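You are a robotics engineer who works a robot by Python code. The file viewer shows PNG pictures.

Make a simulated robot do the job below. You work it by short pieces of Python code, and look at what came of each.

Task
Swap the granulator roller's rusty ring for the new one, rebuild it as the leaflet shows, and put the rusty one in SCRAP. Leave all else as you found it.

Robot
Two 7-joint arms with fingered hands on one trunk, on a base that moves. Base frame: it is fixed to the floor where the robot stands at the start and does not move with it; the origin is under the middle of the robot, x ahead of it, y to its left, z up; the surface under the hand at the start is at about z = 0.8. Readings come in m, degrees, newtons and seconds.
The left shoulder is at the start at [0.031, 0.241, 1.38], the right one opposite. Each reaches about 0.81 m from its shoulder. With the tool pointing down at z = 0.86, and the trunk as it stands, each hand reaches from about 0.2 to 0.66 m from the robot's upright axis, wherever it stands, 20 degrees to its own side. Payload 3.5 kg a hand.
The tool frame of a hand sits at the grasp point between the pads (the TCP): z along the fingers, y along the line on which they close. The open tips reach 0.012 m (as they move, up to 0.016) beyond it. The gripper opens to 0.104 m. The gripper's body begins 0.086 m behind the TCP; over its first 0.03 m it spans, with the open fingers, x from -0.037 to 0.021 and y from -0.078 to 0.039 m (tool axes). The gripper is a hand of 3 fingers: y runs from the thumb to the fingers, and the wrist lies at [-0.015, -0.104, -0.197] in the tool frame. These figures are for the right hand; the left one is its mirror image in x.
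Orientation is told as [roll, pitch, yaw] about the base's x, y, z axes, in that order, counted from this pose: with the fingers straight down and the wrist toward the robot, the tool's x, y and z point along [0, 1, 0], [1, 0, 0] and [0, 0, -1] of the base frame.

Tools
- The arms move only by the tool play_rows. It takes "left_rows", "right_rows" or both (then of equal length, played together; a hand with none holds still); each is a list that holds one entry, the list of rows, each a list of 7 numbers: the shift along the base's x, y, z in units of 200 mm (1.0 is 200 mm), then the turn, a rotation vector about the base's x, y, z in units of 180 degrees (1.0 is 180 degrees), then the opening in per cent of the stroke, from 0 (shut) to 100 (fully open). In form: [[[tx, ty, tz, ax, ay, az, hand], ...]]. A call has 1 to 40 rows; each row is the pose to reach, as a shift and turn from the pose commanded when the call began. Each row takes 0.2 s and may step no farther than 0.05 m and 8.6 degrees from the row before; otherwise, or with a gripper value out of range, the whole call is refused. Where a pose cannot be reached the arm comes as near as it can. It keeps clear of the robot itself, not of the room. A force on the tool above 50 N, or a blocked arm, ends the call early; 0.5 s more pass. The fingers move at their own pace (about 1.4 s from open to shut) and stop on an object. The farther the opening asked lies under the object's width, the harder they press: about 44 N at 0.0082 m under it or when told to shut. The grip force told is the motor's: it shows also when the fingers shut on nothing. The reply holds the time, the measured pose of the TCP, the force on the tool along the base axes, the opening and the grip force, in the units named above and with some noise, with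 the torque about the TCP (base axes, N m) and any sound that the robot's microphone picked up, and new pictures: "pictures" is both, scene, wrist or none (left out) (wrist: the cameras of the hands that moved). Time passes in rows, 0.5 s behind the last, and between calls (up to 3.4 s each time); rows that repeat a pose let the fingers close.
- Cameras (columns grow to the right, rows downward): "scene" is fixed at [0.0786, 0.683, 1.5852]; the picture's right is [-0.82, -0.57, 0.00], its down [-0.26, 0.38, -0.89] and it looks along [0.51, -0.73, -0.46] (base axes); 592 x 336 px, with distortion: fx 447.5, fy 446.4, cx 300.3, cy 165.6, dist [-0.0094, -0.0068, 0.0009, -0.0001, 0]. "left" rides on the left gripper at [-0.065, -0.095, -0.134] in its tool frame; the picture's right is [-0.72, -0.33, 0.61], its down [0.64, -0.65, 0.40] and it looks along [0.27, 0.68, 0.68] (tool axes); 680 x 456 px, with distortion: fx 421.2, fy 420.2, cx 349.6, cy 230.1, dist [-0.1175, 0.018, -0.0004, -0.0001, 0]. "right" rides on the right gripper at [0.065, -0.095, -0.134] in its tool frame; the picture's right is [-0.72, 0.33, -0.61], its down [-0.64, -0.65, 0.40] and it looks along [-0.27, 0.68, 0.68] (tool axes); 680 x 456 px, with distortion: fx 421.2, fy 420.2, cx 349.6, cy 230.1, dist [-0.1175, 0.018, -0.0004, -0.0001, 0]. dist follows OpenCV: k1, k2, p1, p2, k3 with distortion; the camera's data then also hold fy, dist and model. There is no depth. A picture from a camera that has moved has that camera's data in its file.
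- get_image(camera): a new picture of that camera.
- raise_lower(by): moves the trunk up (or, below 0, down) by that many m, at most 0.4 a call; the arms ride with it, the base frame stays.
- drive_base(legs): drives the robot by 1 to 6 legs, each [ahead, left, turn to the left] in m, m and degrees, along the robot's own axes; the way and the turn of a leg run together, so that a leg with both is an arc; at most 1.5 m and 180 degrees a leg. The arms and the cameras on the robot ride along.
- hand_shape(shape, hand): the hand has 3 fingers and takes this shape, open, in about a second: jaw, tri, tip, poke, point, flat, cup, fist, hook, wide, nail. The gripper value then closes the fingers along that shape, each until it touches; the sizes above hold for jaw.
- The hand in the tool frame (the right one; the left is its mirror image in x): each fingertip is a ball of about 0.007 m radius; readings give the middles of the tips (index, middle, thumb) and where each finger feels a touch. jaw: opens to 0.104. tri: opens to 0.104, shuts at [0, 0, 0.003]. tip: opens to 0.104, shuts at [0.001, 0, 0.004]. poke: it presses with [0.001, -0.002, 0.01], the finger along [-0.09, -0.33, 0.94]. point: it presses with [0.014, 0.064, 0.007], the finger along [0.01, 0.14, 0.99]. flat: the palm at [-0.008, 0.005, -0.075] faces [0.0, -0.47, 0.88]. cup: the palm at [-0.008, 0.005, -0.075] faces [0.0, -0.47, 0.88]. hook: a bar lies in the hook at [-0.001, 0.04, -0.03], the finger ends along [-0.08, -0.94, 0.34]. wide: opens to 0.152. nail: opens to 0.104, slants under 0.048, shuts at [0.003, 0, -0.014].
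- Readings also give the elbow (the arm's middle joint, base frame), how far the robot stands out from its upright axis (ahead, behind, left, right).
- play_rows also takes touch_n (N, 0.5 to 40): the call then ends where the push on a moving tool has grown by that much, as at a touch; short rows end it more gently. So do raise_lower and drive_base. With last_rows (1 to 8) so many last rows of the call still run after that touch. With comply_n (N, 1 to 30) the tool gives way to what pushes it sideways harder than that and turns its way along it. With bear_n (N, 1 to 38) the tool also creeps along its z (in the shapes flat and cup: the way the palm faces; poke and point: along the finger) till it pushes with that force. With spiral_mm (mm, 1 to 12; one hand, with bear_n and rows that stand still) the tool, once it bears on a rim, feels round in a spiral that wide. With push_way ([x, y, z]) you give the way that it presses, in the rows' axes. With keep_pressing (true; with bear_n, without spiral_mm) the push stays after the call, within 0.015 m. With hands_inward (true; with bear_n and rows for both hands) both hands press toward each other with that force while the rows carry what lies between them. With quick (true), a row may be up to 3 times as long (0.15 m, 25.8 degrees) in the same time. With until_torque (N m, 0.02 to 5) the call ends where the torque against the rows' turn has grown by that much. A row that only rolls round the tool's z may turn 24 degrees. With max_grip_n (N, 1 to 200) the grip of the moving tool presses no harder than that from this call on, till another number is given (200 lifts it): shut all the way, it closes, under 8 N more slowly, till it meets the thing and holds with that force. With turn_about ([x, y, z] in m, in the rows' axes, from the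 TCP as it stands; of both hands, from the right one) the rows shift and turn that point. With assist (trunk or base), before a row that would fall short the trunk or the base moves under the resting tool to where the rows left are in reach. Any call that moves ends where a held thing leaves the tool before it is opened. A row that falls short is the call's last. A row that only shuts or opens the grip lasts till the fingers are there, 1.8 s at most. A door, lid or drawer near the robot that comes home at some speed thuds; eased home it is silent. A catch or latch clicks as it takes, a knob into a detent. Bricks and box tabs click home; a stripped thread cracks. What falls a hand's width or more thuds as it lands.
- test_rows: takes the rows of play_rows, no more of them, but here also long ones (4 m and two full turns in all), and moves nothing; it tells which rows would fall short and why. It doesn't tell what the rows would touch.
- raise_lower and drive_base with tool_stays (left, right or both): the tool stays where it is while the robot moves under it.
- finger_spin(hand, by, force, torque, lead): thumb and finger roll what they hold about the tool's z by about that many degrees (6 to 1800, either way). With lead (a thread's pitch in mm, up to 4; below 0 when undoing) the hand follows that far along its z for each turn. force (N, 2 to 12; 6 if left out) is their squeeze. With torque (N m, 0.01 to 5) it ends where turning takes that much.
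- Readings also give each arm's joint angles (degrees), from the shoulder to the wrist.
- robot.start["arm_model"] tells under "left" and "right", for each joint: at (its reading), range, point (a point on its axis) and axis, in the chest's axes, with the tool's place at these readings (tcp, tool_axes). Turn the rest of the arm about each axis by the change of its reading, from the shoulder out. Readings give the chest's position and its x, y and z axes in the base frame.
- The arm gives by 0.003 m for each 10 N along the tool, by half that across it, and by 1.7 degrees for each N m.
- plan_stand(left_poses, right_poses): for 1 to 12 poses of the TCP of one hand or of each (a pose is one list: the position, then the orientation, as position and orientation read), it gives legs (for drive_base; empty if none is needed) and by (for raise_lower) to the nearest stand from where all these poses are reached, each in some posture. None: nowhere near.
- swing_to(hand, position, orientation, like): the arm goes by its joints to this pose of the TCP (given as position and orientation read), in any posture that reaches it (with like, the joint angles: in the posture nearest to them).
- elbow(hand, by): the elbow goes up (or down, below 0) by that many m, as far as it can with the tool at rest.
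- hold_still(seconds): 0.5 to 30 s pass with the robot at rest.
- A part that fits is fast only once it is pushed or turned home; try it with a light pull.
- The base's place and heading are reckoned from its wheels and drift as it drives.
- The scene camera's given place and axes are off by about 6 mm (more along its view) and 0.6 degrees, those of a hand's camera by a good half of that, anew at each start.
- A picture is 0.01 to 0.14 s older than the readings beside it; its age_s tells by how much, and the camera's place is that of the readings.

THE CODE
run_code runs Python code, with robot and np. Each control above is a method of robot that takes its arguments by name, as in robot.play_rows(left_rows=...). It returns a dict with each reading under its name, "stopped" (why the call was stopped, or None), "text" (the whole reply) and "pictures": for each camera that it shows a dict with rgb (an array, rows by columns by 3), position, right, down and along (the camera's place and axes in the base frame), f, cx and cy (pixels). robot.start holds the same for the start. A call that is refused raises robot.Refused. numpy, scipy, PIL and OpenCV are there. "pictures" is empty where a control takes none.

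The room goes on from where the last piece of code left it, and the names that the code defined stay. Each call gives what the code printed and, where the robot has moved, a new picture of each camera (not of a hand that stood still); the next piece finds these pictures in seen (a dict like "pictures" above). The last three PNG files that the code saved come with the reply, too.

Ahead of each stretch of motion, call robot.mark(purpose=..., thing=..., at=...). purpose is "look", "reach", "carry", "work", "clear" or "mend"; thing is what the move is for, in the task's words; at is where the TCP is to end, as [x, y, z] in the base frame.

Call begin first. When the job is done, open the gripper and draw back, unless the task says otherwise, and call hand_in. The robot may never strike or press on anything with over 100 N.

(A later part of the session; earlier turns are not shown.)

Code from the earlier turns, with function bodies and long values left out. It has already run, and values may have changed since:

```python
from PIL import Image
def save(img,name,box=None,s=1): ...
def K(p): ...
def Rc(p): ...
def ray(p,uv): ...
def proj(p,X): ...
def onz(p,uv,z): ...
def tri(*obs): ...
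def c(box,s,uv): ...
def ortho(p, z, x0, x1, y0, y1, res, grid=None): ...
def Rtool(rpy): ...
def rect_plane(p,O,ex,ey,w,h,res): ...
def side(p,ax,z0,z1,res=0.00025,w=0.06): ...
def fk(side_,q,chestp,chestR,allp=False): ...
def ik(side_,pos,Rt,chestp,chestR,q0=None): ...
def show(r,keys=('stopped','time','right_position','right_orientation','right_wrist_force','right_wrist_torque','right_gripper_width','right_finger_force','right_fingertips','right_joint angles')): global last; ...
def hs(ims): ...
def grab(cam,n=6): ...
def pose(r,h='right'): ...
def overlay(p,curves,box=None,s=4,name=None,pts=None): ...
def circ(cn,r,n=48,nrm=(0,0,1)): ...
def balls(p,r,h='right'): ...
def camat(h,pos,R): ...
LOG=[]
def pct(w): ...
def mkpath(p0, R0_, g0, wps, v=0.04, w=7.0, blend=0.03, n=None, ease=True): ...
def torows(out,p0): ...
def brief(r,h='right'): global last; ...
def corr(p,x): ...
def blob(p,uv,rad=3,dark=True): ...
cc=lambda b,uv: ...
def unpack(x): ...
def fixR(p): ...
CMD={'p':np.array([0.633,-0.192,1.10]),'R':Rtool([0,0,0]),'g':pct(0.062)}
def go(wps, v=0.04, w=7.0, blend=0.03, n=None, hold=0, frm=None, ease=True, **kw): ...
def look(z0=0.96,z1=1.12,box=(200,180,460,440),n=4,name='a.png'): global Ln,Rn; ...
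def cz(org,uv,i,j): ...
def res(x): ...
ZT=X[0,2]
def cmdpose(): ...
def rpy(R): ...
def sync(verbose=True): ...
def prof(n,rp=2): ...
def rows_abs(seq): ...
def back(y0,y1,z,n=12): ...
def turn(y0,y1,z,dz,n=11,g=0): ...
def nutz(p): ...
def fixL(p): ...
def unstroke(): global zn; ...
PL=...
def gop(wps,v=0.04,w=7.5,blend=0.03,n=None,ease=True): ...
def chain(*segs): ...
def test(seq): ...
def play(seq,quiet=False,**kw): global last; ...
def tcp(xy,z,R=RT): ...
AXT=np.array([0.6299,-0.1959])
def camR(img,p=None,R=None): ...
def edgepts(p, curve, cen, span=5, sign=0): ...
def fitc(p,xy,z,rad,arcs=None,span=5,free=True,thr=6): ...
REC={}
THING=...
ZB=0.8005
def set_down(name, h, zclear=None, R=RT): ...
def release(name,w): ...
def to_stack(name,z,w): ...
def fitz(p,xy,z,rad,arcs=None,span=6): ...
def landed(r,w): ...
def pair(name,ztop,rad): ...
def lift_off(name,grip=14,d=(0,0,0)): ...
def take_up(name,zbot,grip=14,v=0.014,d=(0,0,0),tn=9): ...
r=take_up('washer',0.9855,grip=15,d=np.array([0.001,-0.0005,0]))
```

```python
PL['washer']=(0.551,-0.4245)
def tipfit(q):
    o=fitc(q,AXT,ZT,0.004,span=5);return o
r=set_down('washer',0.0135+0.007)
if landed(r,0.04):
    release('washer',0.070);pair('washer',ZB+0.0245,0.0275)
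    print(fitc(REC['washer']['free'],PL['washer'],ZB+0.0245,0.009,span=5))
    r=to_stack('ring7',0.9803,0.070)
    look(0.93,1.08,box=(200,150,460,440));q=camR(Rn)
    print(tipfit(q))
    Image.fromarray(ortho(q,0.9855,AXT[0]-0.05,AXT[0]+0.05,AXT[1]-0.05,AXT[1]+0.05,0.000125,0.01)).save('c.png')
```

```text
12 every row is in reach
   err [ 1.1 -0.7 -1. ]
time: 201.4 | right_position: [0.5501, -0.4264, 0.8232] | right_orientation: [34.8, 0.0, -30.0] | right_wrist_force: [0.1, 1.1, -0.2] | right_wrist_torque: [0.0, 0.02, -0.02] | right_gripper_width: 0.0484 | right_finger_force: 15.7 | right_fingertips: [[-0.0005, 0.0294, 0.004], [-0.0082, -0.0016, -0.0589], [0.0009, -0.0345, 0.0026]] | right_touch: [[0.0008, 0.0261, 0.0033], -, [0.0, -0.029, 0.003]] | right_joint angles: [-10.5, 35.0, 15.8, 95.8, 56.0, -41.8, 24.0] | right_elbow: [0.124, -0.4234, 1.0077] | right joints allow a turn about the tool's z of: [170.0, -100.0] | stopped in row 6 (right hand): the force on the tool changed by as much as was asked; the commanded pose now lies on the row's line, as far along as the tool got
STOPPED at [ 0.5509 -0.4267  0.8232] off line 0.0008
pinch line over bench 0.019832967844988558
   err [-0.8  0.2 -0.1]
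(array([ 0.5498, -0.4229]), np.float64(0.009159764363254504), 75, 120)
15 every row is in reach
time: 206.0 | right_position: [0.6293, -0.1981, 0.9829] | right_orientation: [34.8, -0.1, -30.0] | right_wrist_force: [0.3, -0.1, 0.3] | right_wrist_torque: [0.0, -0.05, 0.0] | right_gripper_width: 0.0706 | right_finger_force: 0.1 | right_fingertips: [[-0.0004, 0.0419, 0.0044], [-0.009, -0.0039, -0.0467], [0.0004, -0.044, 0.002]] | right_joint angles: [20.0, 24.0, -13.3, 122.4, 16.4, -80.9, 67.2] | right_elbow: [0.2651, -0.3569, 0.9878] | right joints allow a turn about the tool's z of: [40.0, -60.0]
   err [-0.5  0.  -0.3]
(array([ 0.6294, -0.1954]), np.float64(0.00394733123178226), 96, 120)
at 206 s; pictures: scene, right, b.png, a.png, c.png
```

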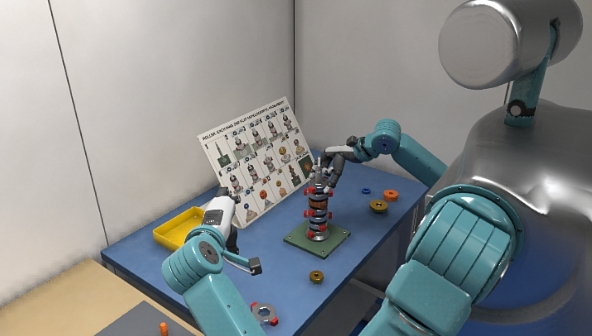

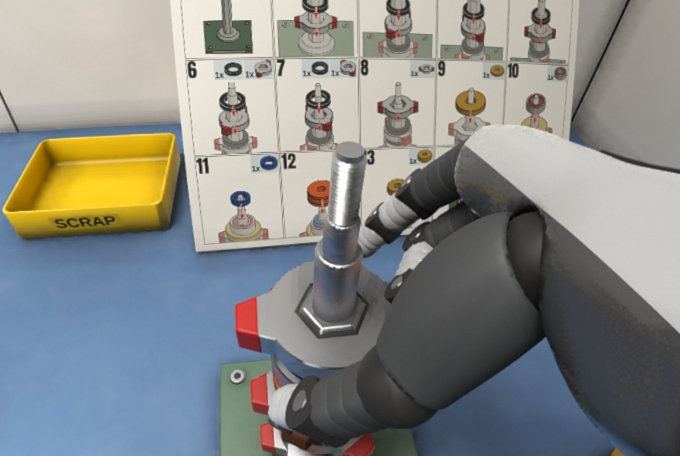

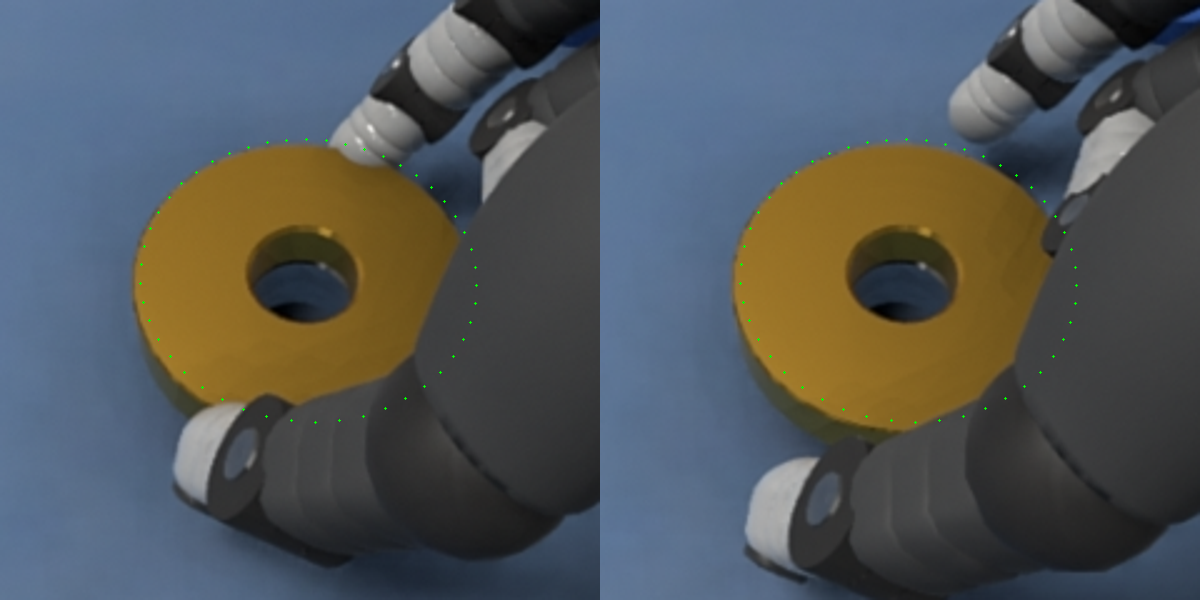

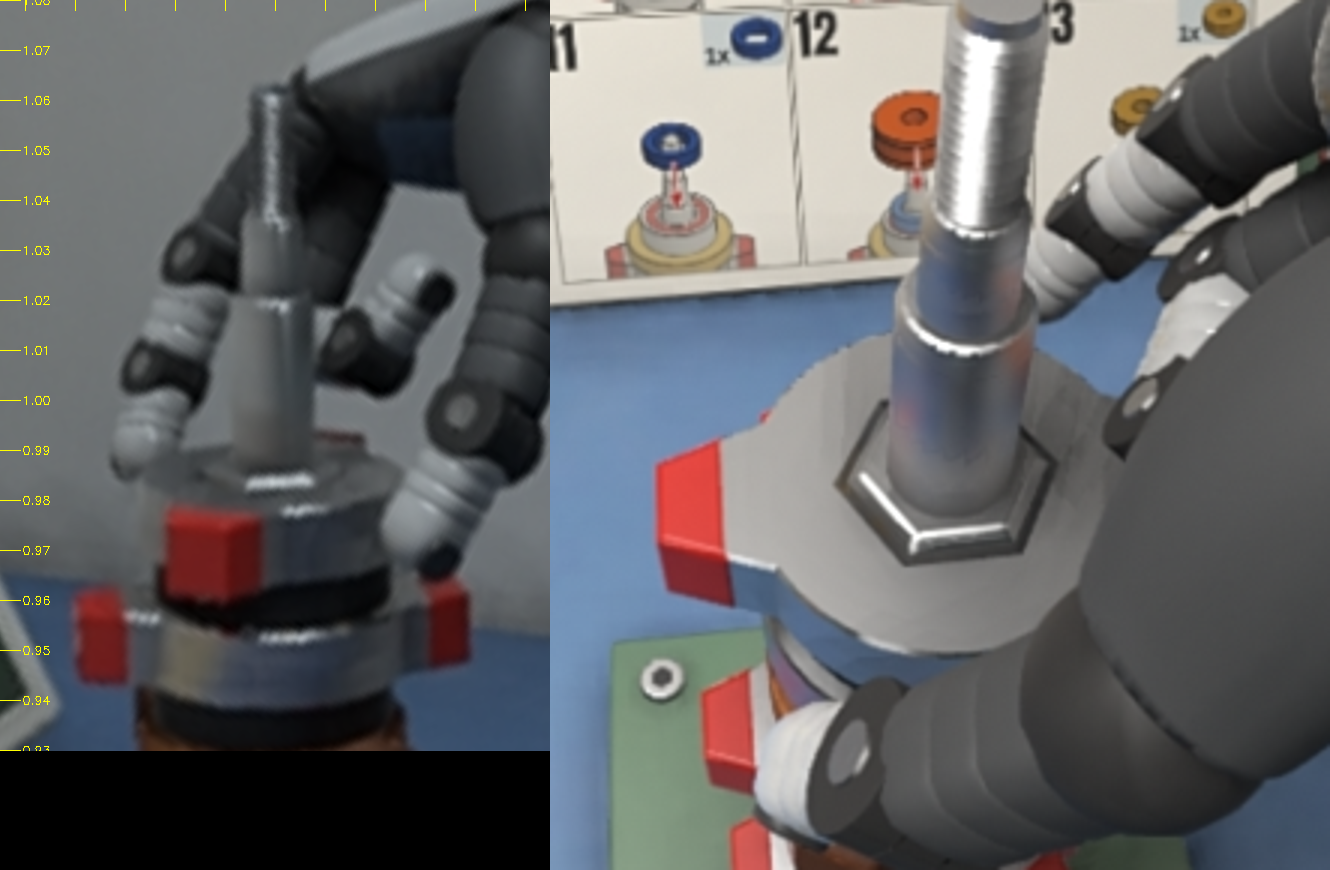

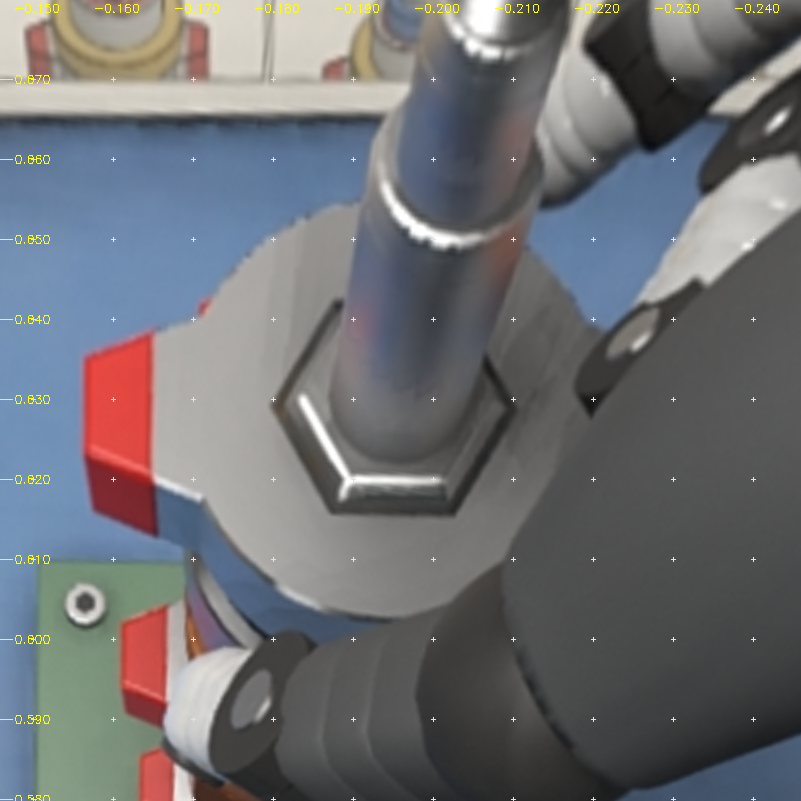

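```python
r=take_up('ring7',0.9705,grip=16)
```

```text
time: 208.1 | right_position: [0.6294, -0.198, 0.983] | right_orientation: [34.8, -0.1, -30.0] | right_wrist_force: [0.0, 0.7, 0.4] | right_mean force: [0.18, 0.06, 0.19] | right_wrist_torque: [-0.03, -0.03, 0.02] | right_gripper_width: 0.047 | right_finger_force: 16.2 | right_fingertips: [[0.0, 0.0298, 0.0032], [-0.0074, -0.0038, -0.0545], [0.0006, -0.0325, 0.0032]] | right_touch: [[-0.0011, 0.0261, 0.004], -, [0.0008, -0.028, 0.0025]] | right_joint angles: [20.0, 24.0, -13.3, 122.4, 16.4, -80.9, 67.2] | right_elbow: [0.2658, -0.3582, 0.9855] | right joints allow a turn about the tool's z of: [40.0, -60.0]
   err [-0.4  0.1 -0.2]
time: 212.7 | right_position: [0.6309, -0.1976, 1.0848] | right_orientation: [34.8, -0.1, -30.0] | right_wrist_force: [-1.0, -0.3, -2.3] | right_wrist_torque: [0.03, 0.0, -0.01] | right_gripper_width: 0.0465 | right_finger_force: 16.5 | right_fingertips: [[0.0002, 0.0293, 0.0038], [-0.0076, -0.0019, -0.0588], [0.0008, -0.0315, 0.0036]] | right_touch: [[-0.0007, 0.0262, 0.0046], -, [0.0008, -0.0282, 0.003]] | right_joint angles: [35.6, 23.1, -11.4, 127.0, 22.9, -100.3, 68.4] | right_elbow: [0.33, -0.3551, 1.0235] | right joints allow a turn about the tool's z of: [20.0, -240.0]
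   err [1.1 0.5 0.4]
at 213 s; pictures: scene, right, a.png
```

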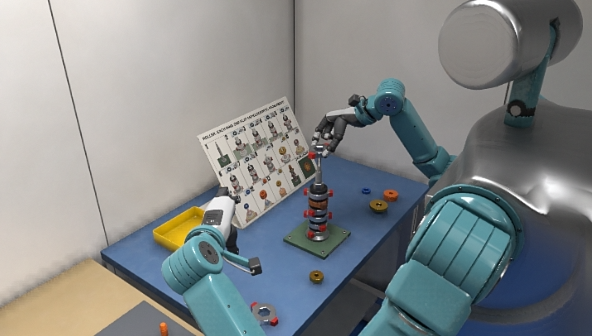

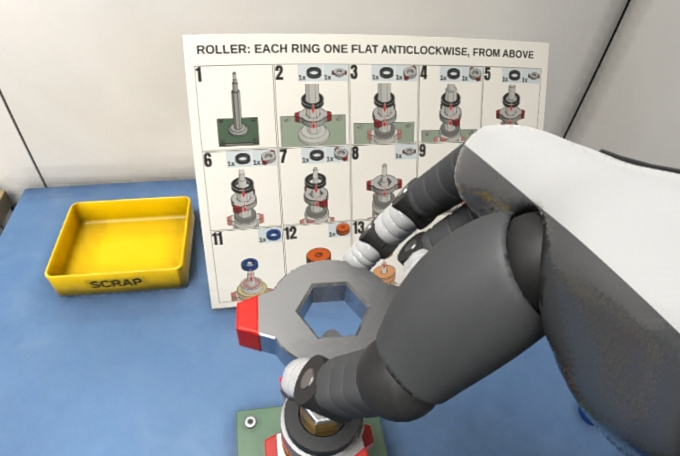

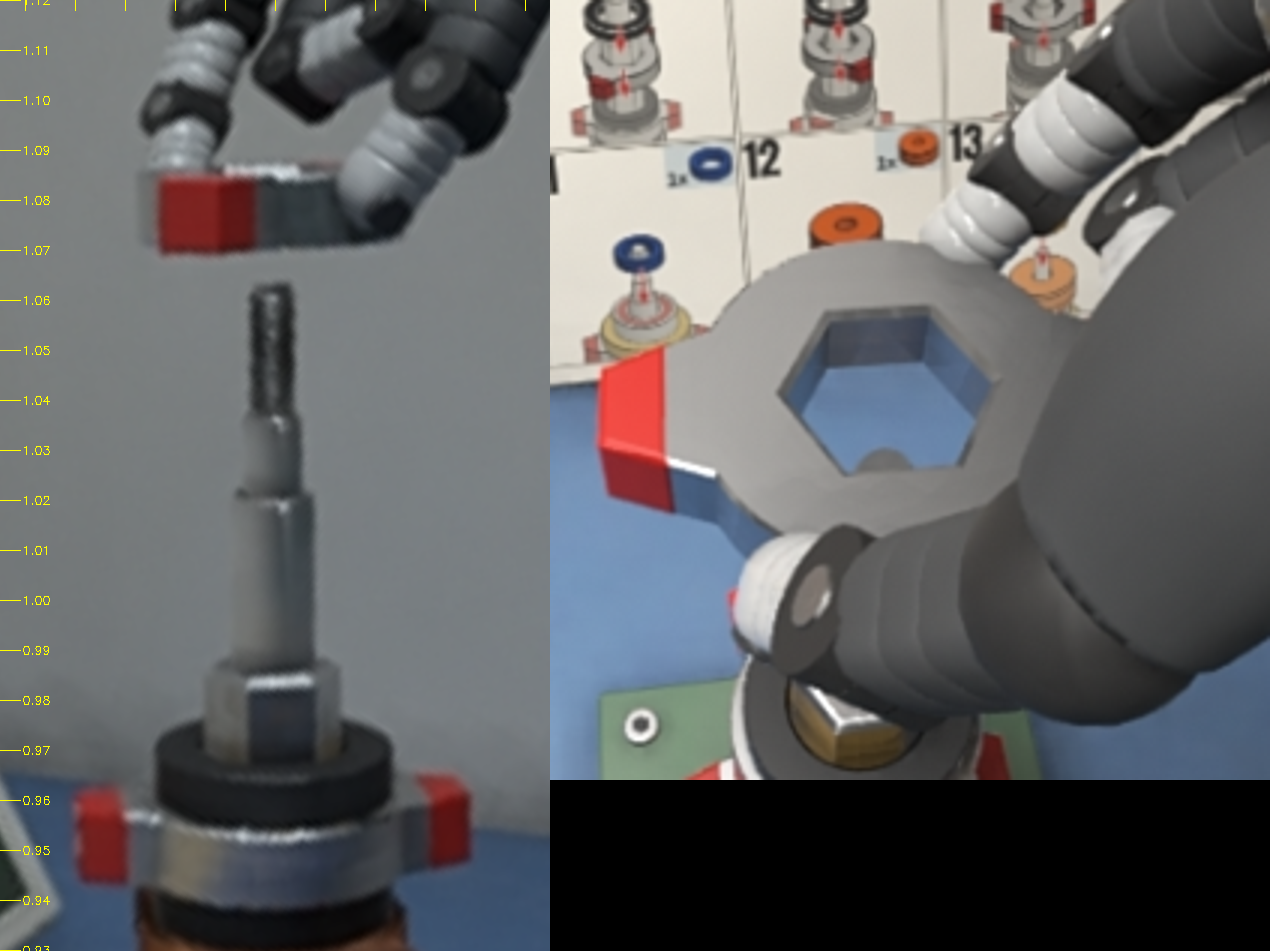

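```python
r=set_down('ring7',0.010)
if landed(r,0.04):
    release('ring7',0.068);pair('ring7',ZB+0.015,0.0262)
    r=to_stack('spA',0.9675,0.064)
    look(0.92,1.08,box=(200,110,460,420));q=camR(Rn)
    print(tipfit(q),fitz(q,AXT,0.9705,0.0235,[(30,190)]))
    x,y=PL['ring7'];Image.fromarray(ortho(REC['ring7']['free'],ZB+0.015,x-0.05,x+0.05,y-0.05,y+0.05,0.000125,0.01)).save('c.png')
```

```text
12 every row is in reach
   err [ 1.2 -1.8 -0.3]
time: 217.1 | right_position: [0.6495, -0.4176, 0.813] | right_orientation: [34.8, -0.1, -30.0] | right_wrist_force: [-0.6, -0.3, -2.1] | right_wrist_torque: [-0.02, -0.02, 0.01] | right_gripper_width: 0.0464 | right_finger_force: 15.6 | right_fingertips: [[0.0006, 0.0301, 0.0036], [-0.0076, -0.0019, -0.0588], [-0.0006, -0.0309, 0.0035]] | right_touch: [[-0.0006, 0.0258, 0.0038], -, [0.0, -0.0284, 0.003]] | right_joint angles: [13.0, 30.5, 7.1, 76.1, 50.8, -43.8, 19.4] | right_elbow: [0.2295, -0.3975, 1.0017] | right joints allow a turn about the tool's z of: [110.0, -60.0] | stopped in row 5 (right hand): the force on the tool changed by as much as was asked; the commanded pose now lies on the row's line, as far along as the tool got
STOPPED at [ 0.6499 -0.4172  0.813 ] off line 0.0005
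pinch line over bench 0.00963296784498846
   err [-0.7  0.5 -0.1]
14 every row is in reach
time: 221.5 | right_position: [0.6296, -0.1975, 0.9717] | right_orientation: [34.8, 0.0, -30.0] | right_wrist_force: [-0.2, -0.2, 0.3] | right_wrist_torque: [0.0, -0.03, 0.01] | right_gripper_width: 0.0655 | right_finger_force: 0.1 | right_fingertips: [[0.0003, 0.0391, 0.0031], [-0.0072, -0.004, -0.0466], [-0.0004, -0.0395, 0.0033]] | right_joint angles: [17.5, 19.2, -10.0, 121.5, 14.1, -80.0, 62.0] | right_elbow: [0.2549, -0.3358, 0.9754] | right joints allow a turn about the tool's z of: [50.0, -60.0]
   err [-0.2  0.6  1.3]
(array([ 0.6282, -0.1952]), np.float64(0.003845497842732707), 111, 120) (np.float64(0.9696), np.float64(0.0241), 37, 54)
at 222 s; pictures: scene, right, b.png, a.png, c.png
```

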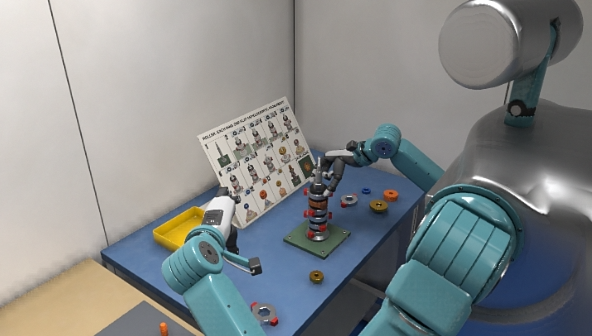

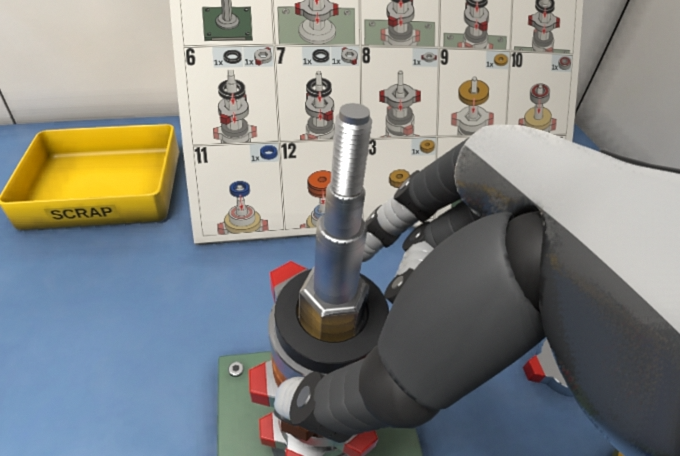

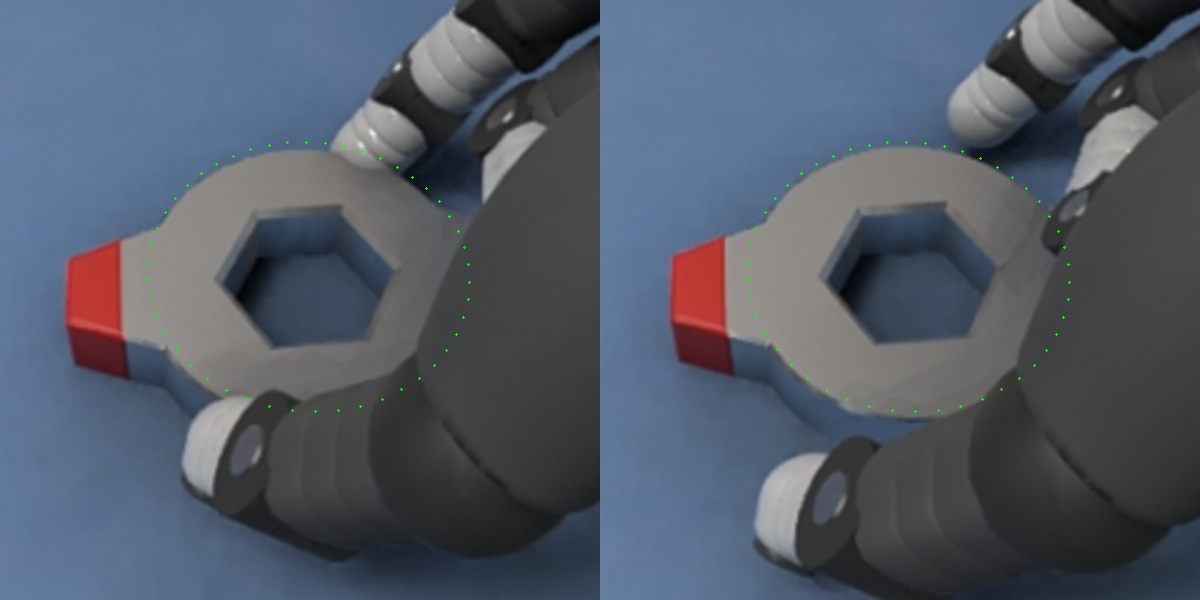

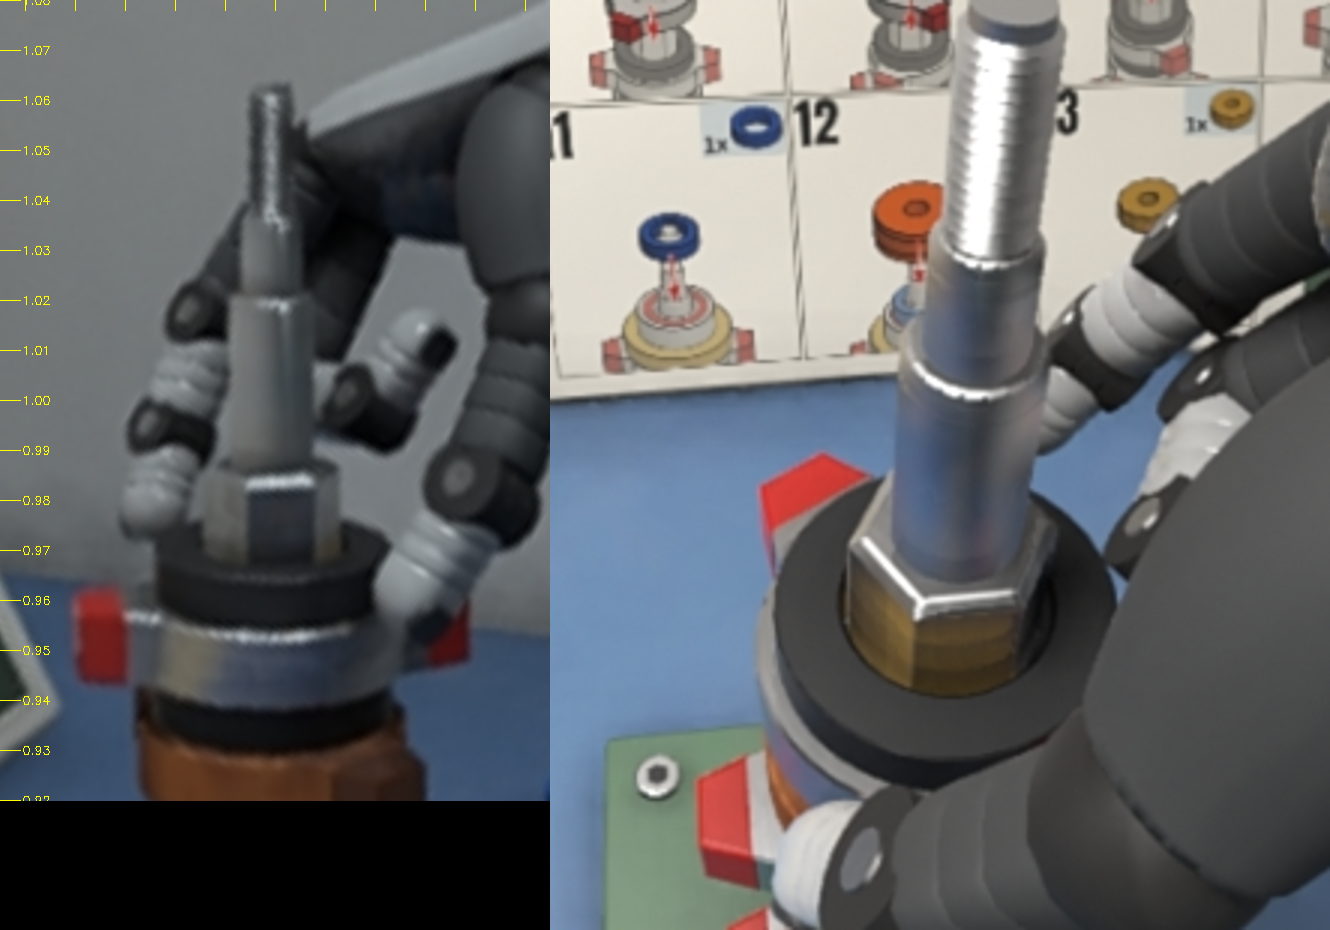

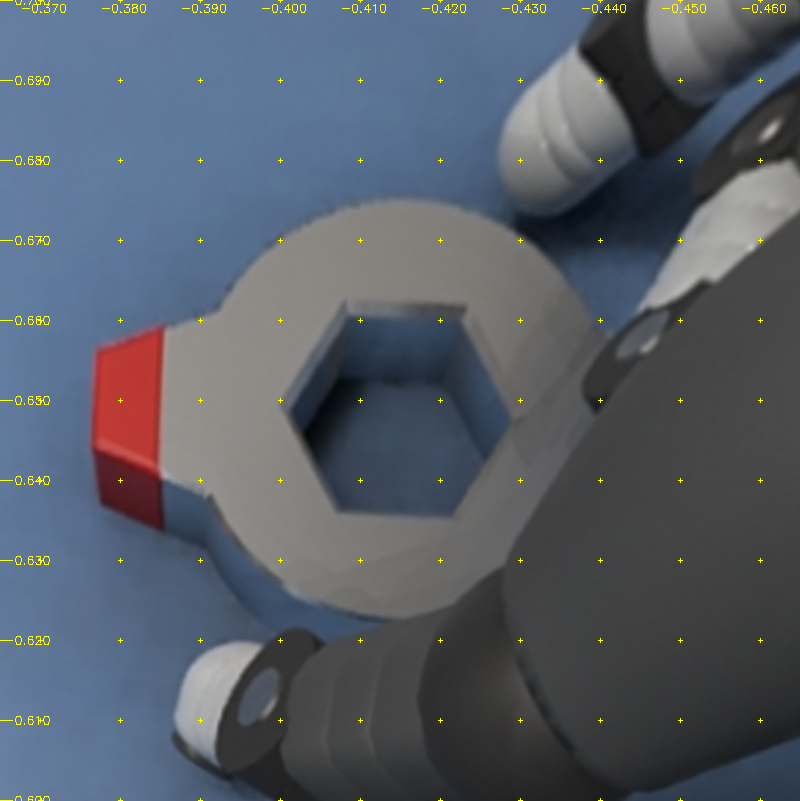

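```python
r=take_up('spA',0.9605,grip=12,d=np.array([0,0,-0.0006]),v=0.016)
```

```text
time: 223.8 | right_position: [0.6291, -0.199, 0.9716] | right_orientation: [34.8, -0.1, -30.0] | right_wrist_force: [1.1, 0.4, 0.4] | right_mean force: [0.31, -0.06, -0.03] | right_wrist_torque: [0.02, 0.01, -0.01] | right_gripper_width: 0.0398 | right_finger_force: 11.9 | right_fingertips: [[-0.0007, 0.0264, 0.0037], [-0.0081, -0.0037, -0.057], [-0.0001, -0.0298, 0.0034]] | right_touch: [[0.0, 0.0215, 0.0037], -, [0.0006, -0.0257, 0.003]] | right_joint angles: [17.5, 19.2, -9.9, 121.4, 14.2, -79.8, 61.9] | right_elbow: [0.2544, -0.3325, 0.9731] | right joints allow a turn about the tool's z of: [50.0, -60.0]
   err [-0.7 -0.9  1.8]
time: 228.8 | right_position: [0.6294, -0.1987, 1.0824] | right_orientation: [34.8, -0.1, -30.1] | right_wrist_force: [0.0, -0.1, -0.9] | right_wrist_torque: [0.04, -0.02, 0.0] | right_gripper_width: 0.0401 | right_finger_force: 11.7 | right_fingertips: [[-0.0007, 0.0264, 0.0037], [-0.0082, -0.0042, -0.0588], [-0.0012, -0.0302, 0.003]] | right_touch: [[0.0005, 0.0224, 0.0044], -, [-0.0024, -0.0249, 0.0031]] | right_joint angles: [34.0, 18.7, -8.2, 127.1, 19.9, -101.5, 63.6] | right_elbow: [0.3284, -0.3343, 1.0118] | right joints allow a turn about the tool's z of: [20.0, -240.0]
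   err [-0.4 -0.6  1.4]
at 229 s; pictures: scene, right, a.png
```

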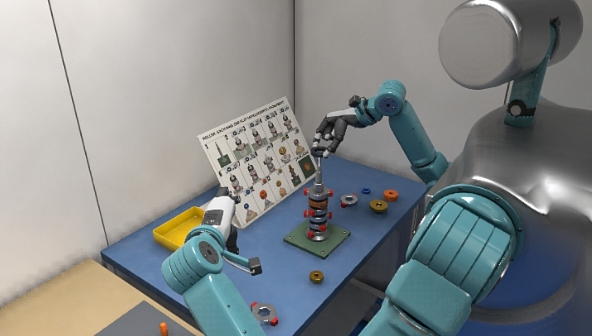

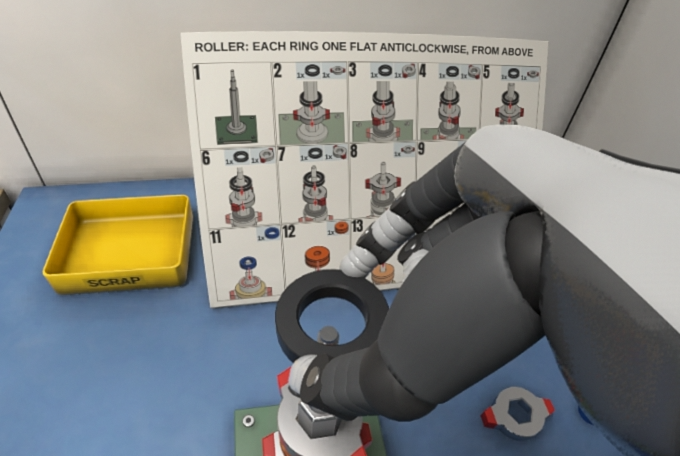

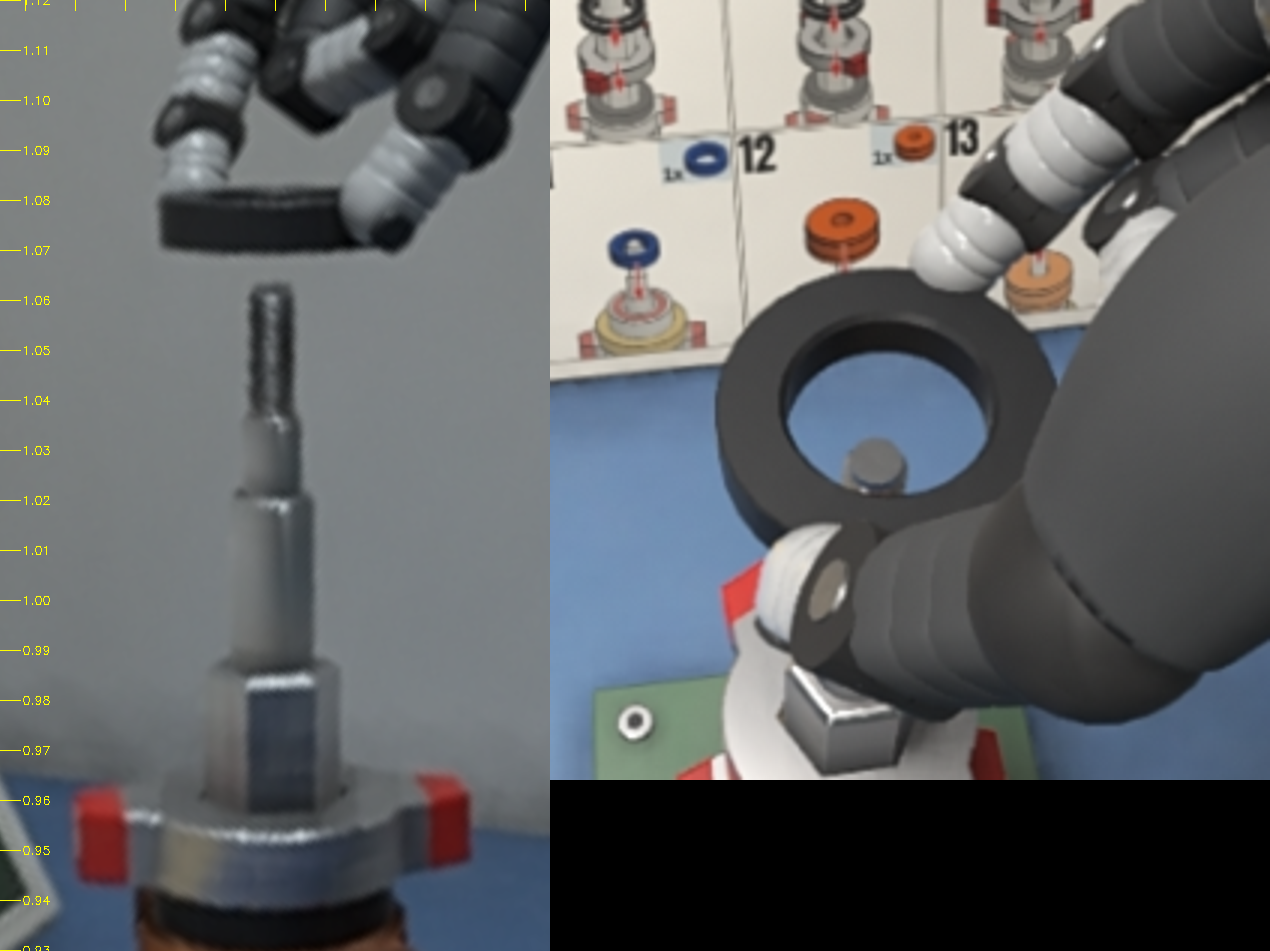

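```python
PL['spA']=(0.6495,-0.415)
r=set_down('spA',0.015+0.008)
if landed(r,0.035):
    release('spA',0.062);pair('spA',ZB+0.025,0.0235)
    print(fitc(REC['spA']['free'],PL['spA'],ZB+0.025,0.0235,[(30,190)],span=5))
    r=to_stack('ring6',0.9548,0.070)
    look(0.91,1.08,box=(200,110,460,420));q=camR(Rn)
    print(tipfit(q))
    Image.fromarray(ortho(q,0.9605,AXT[0]-0.05,AXT[0]+0.05,AXT[1]-0.05,AXT[1]+0.05,0.000125,0.01)).save('c.png')
```

```text
12 every row is in reach
   err [-1.   0.5 -0.4]
time: 233.5 | right_position: [0.6492, -0.4179, 0.8259] | right_orientation: [34.9, -0.1, -30.0] | right_wrist_force: [1.1, -0.5, 0.5] | right_wrist_torque: [0.01, -0.03, 0.02] | right_gripper_width: 0.0401 | right_finger_force: 11.7 | right_fingertips: [[0.0006, 0.0259, 0.004], [-0.0082, -0.0042, -0.0588], [-0.0012, -0.0302, 0.003]] | right_touch: [[0.0003, 0.0221, 0.0034], -, [-0.001, -0.0247, 0.0032]] | right_joint angles: [13.5, 26.5, 13.4, 78.5, 47.3, -49.3, 16.7] | right_elbow: [0.2326, -0.381, 0.9889] | right joints allow a turn about the tool's z of: [110.0, -60.0] | stopped in row 6 (right hand): the force on the tool changed by as much as was asked; the commanded pose now lies on the row's line, as far along as the tool got
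STOPPED at [ 0.6494 -0.4172  0.8259] off line 0.0007
pinch line over bench 0.022532967844988483
   err [-0.4 -0.7 -0.2]
(array([ 0.6483, -0.4138]), np.float64(0.023663022397771884), 40, 54)
14 every row is in reach
time: 237.9 | right_position: [0.6296, -0.1975, 0.9583] | right_orientation: [34.9, -0.1, -30.0] | right_wrist_force: [0.4, -0.1, 0.8] | right_wrist_torque: [0.0, 0.0, -0.01] | right_gripper_width: 0.0704 | right_finger_force: 0.1 | right_fingertips: [[-0.0005, 0.0411, 0.0038], [-0.0074, -0.0041, -0.047], [0.0007, -0.042, 0.0033]] | right_joint angles: [15.2, 13.2, -6.3, 119.9, 11.6, -78.5, 55.5] | right_elbow: [0.2476, -0.3081, 0.9626] | right joints allow a turn about the tool's z of: [60.0, -230.0]
   err [-0.2  0.6  0.6]
(array([ 0.6285, -0.1963]), np.float64(0.003926644913584743), 111, 120)
at 238 s; pictures: scene, right, b.png, a.png, c.png
```

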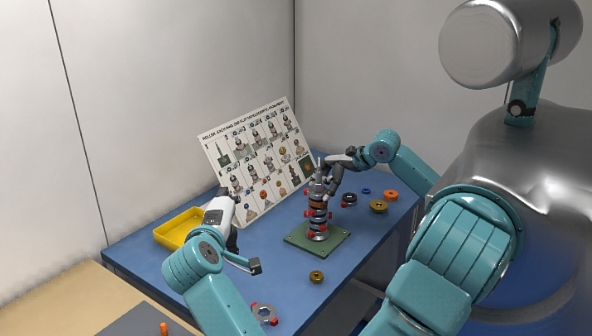

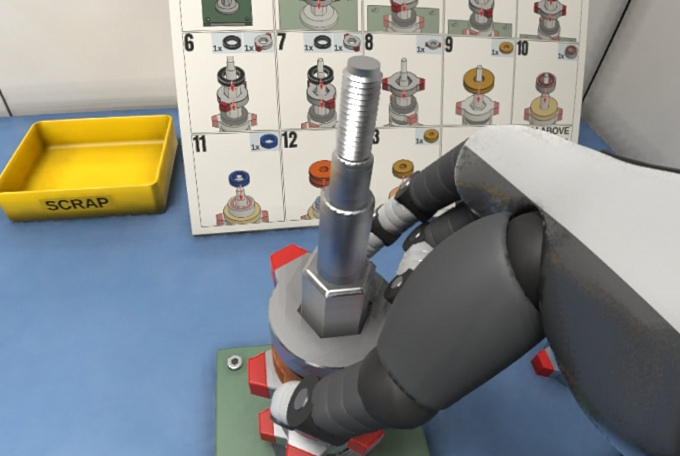

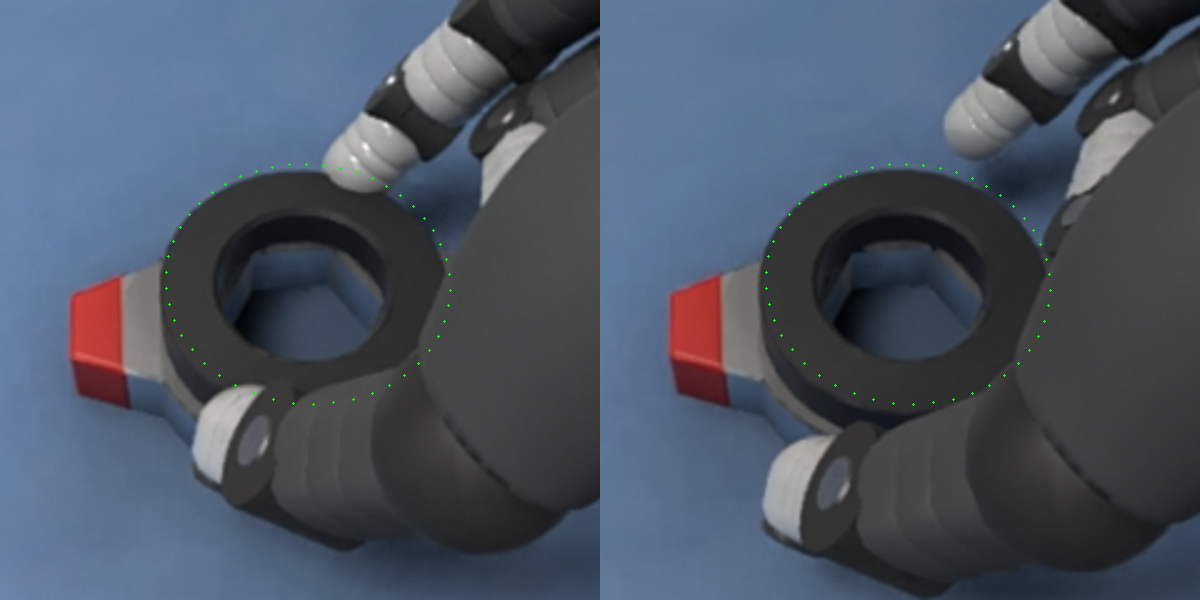

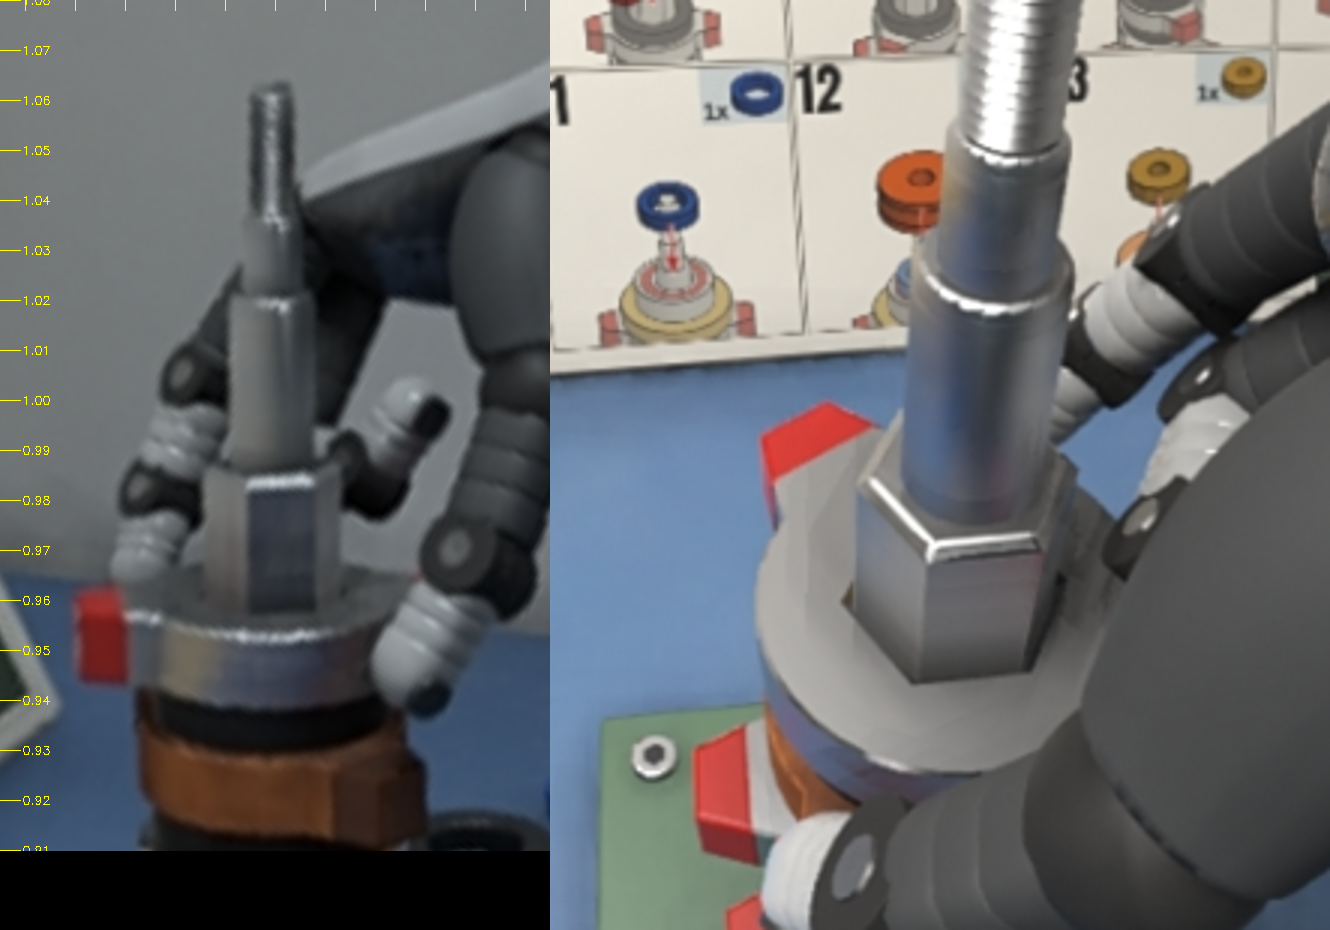

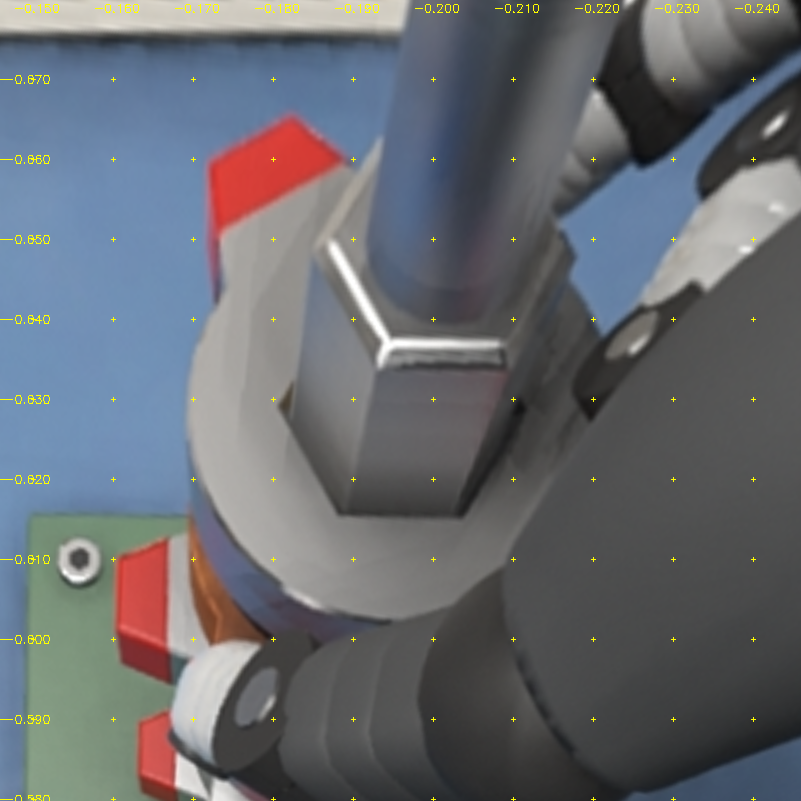

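```python
r=take_up('ring6',0.9455,grip=16,d=np.array([-0.0004,-0.0002,0]),v=0.016)
```

```text
time: 240.0 | right_position: [0.629, -0.1993, 0.9576] | right_orientation: [34.9, -0.1, -30.0] | right_wrist_force: [0.3, 0.2, -0.3] | right_mean force: [0.07, -0.05, -0.07] | right_wrist_torque: [-0.01, 0.03, 0.01] | right_gripper_width: 0.0458 | right_finger_force: 15.4 | right_fingertips: [[-0.0011, 0.0309, 0.0041], [-0.0086, -0.004, -0.0536], [-0.0001, -0.0324, 0.0024]] | right_touch: [[0.0001, 0.0272, 0.0039], -, [-0.0002, -0.0279, 0.0037]] | right_joint angles: [15.0, 13.3, -6.1, 120.2, 11.7, -78.5, 55.5] | right_elbow: [0.2425, -0.31, 0.9651] | right joints allow a turn about the tool's z of: [60.0, -230.0]
   err [-0.4 -1.  -0.1]
time: 245.6 | right_position: [0.6283, -0.1991, 1.0834] | right_orientation: [34.9, 0.0, -30.0] | right_wrist_force: [-0.6, -0.1, -2.9] | right_wrist_torque: [-0.03, 0.03, -0.01] | right_gripper_width: 0.0455 | right_finger_force: 16.0 | right_fingertips: [[-0.0011, 0.0309, 0.0041], [-0.0071, -0.0019, -0.0595], [-0.0001, -0.0324, 0.0024]] | right_touch: [[-0.0002, 0.0265, 0.0047], -, [0.0003, -0.0264, 0.0027]] | right_joint angles: [33.5, 13.1, -4.8, 127.3, 16.1, -103.7, 57.8] | right_elbow: [0.3317, -0.3069, 1.0027] | right joints allow a turn about the tool's z of: [20.0, -240.0]
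   err [-1.1 -0.8 -0.5]
at 246 s; pictures: scene, right, a.png
```

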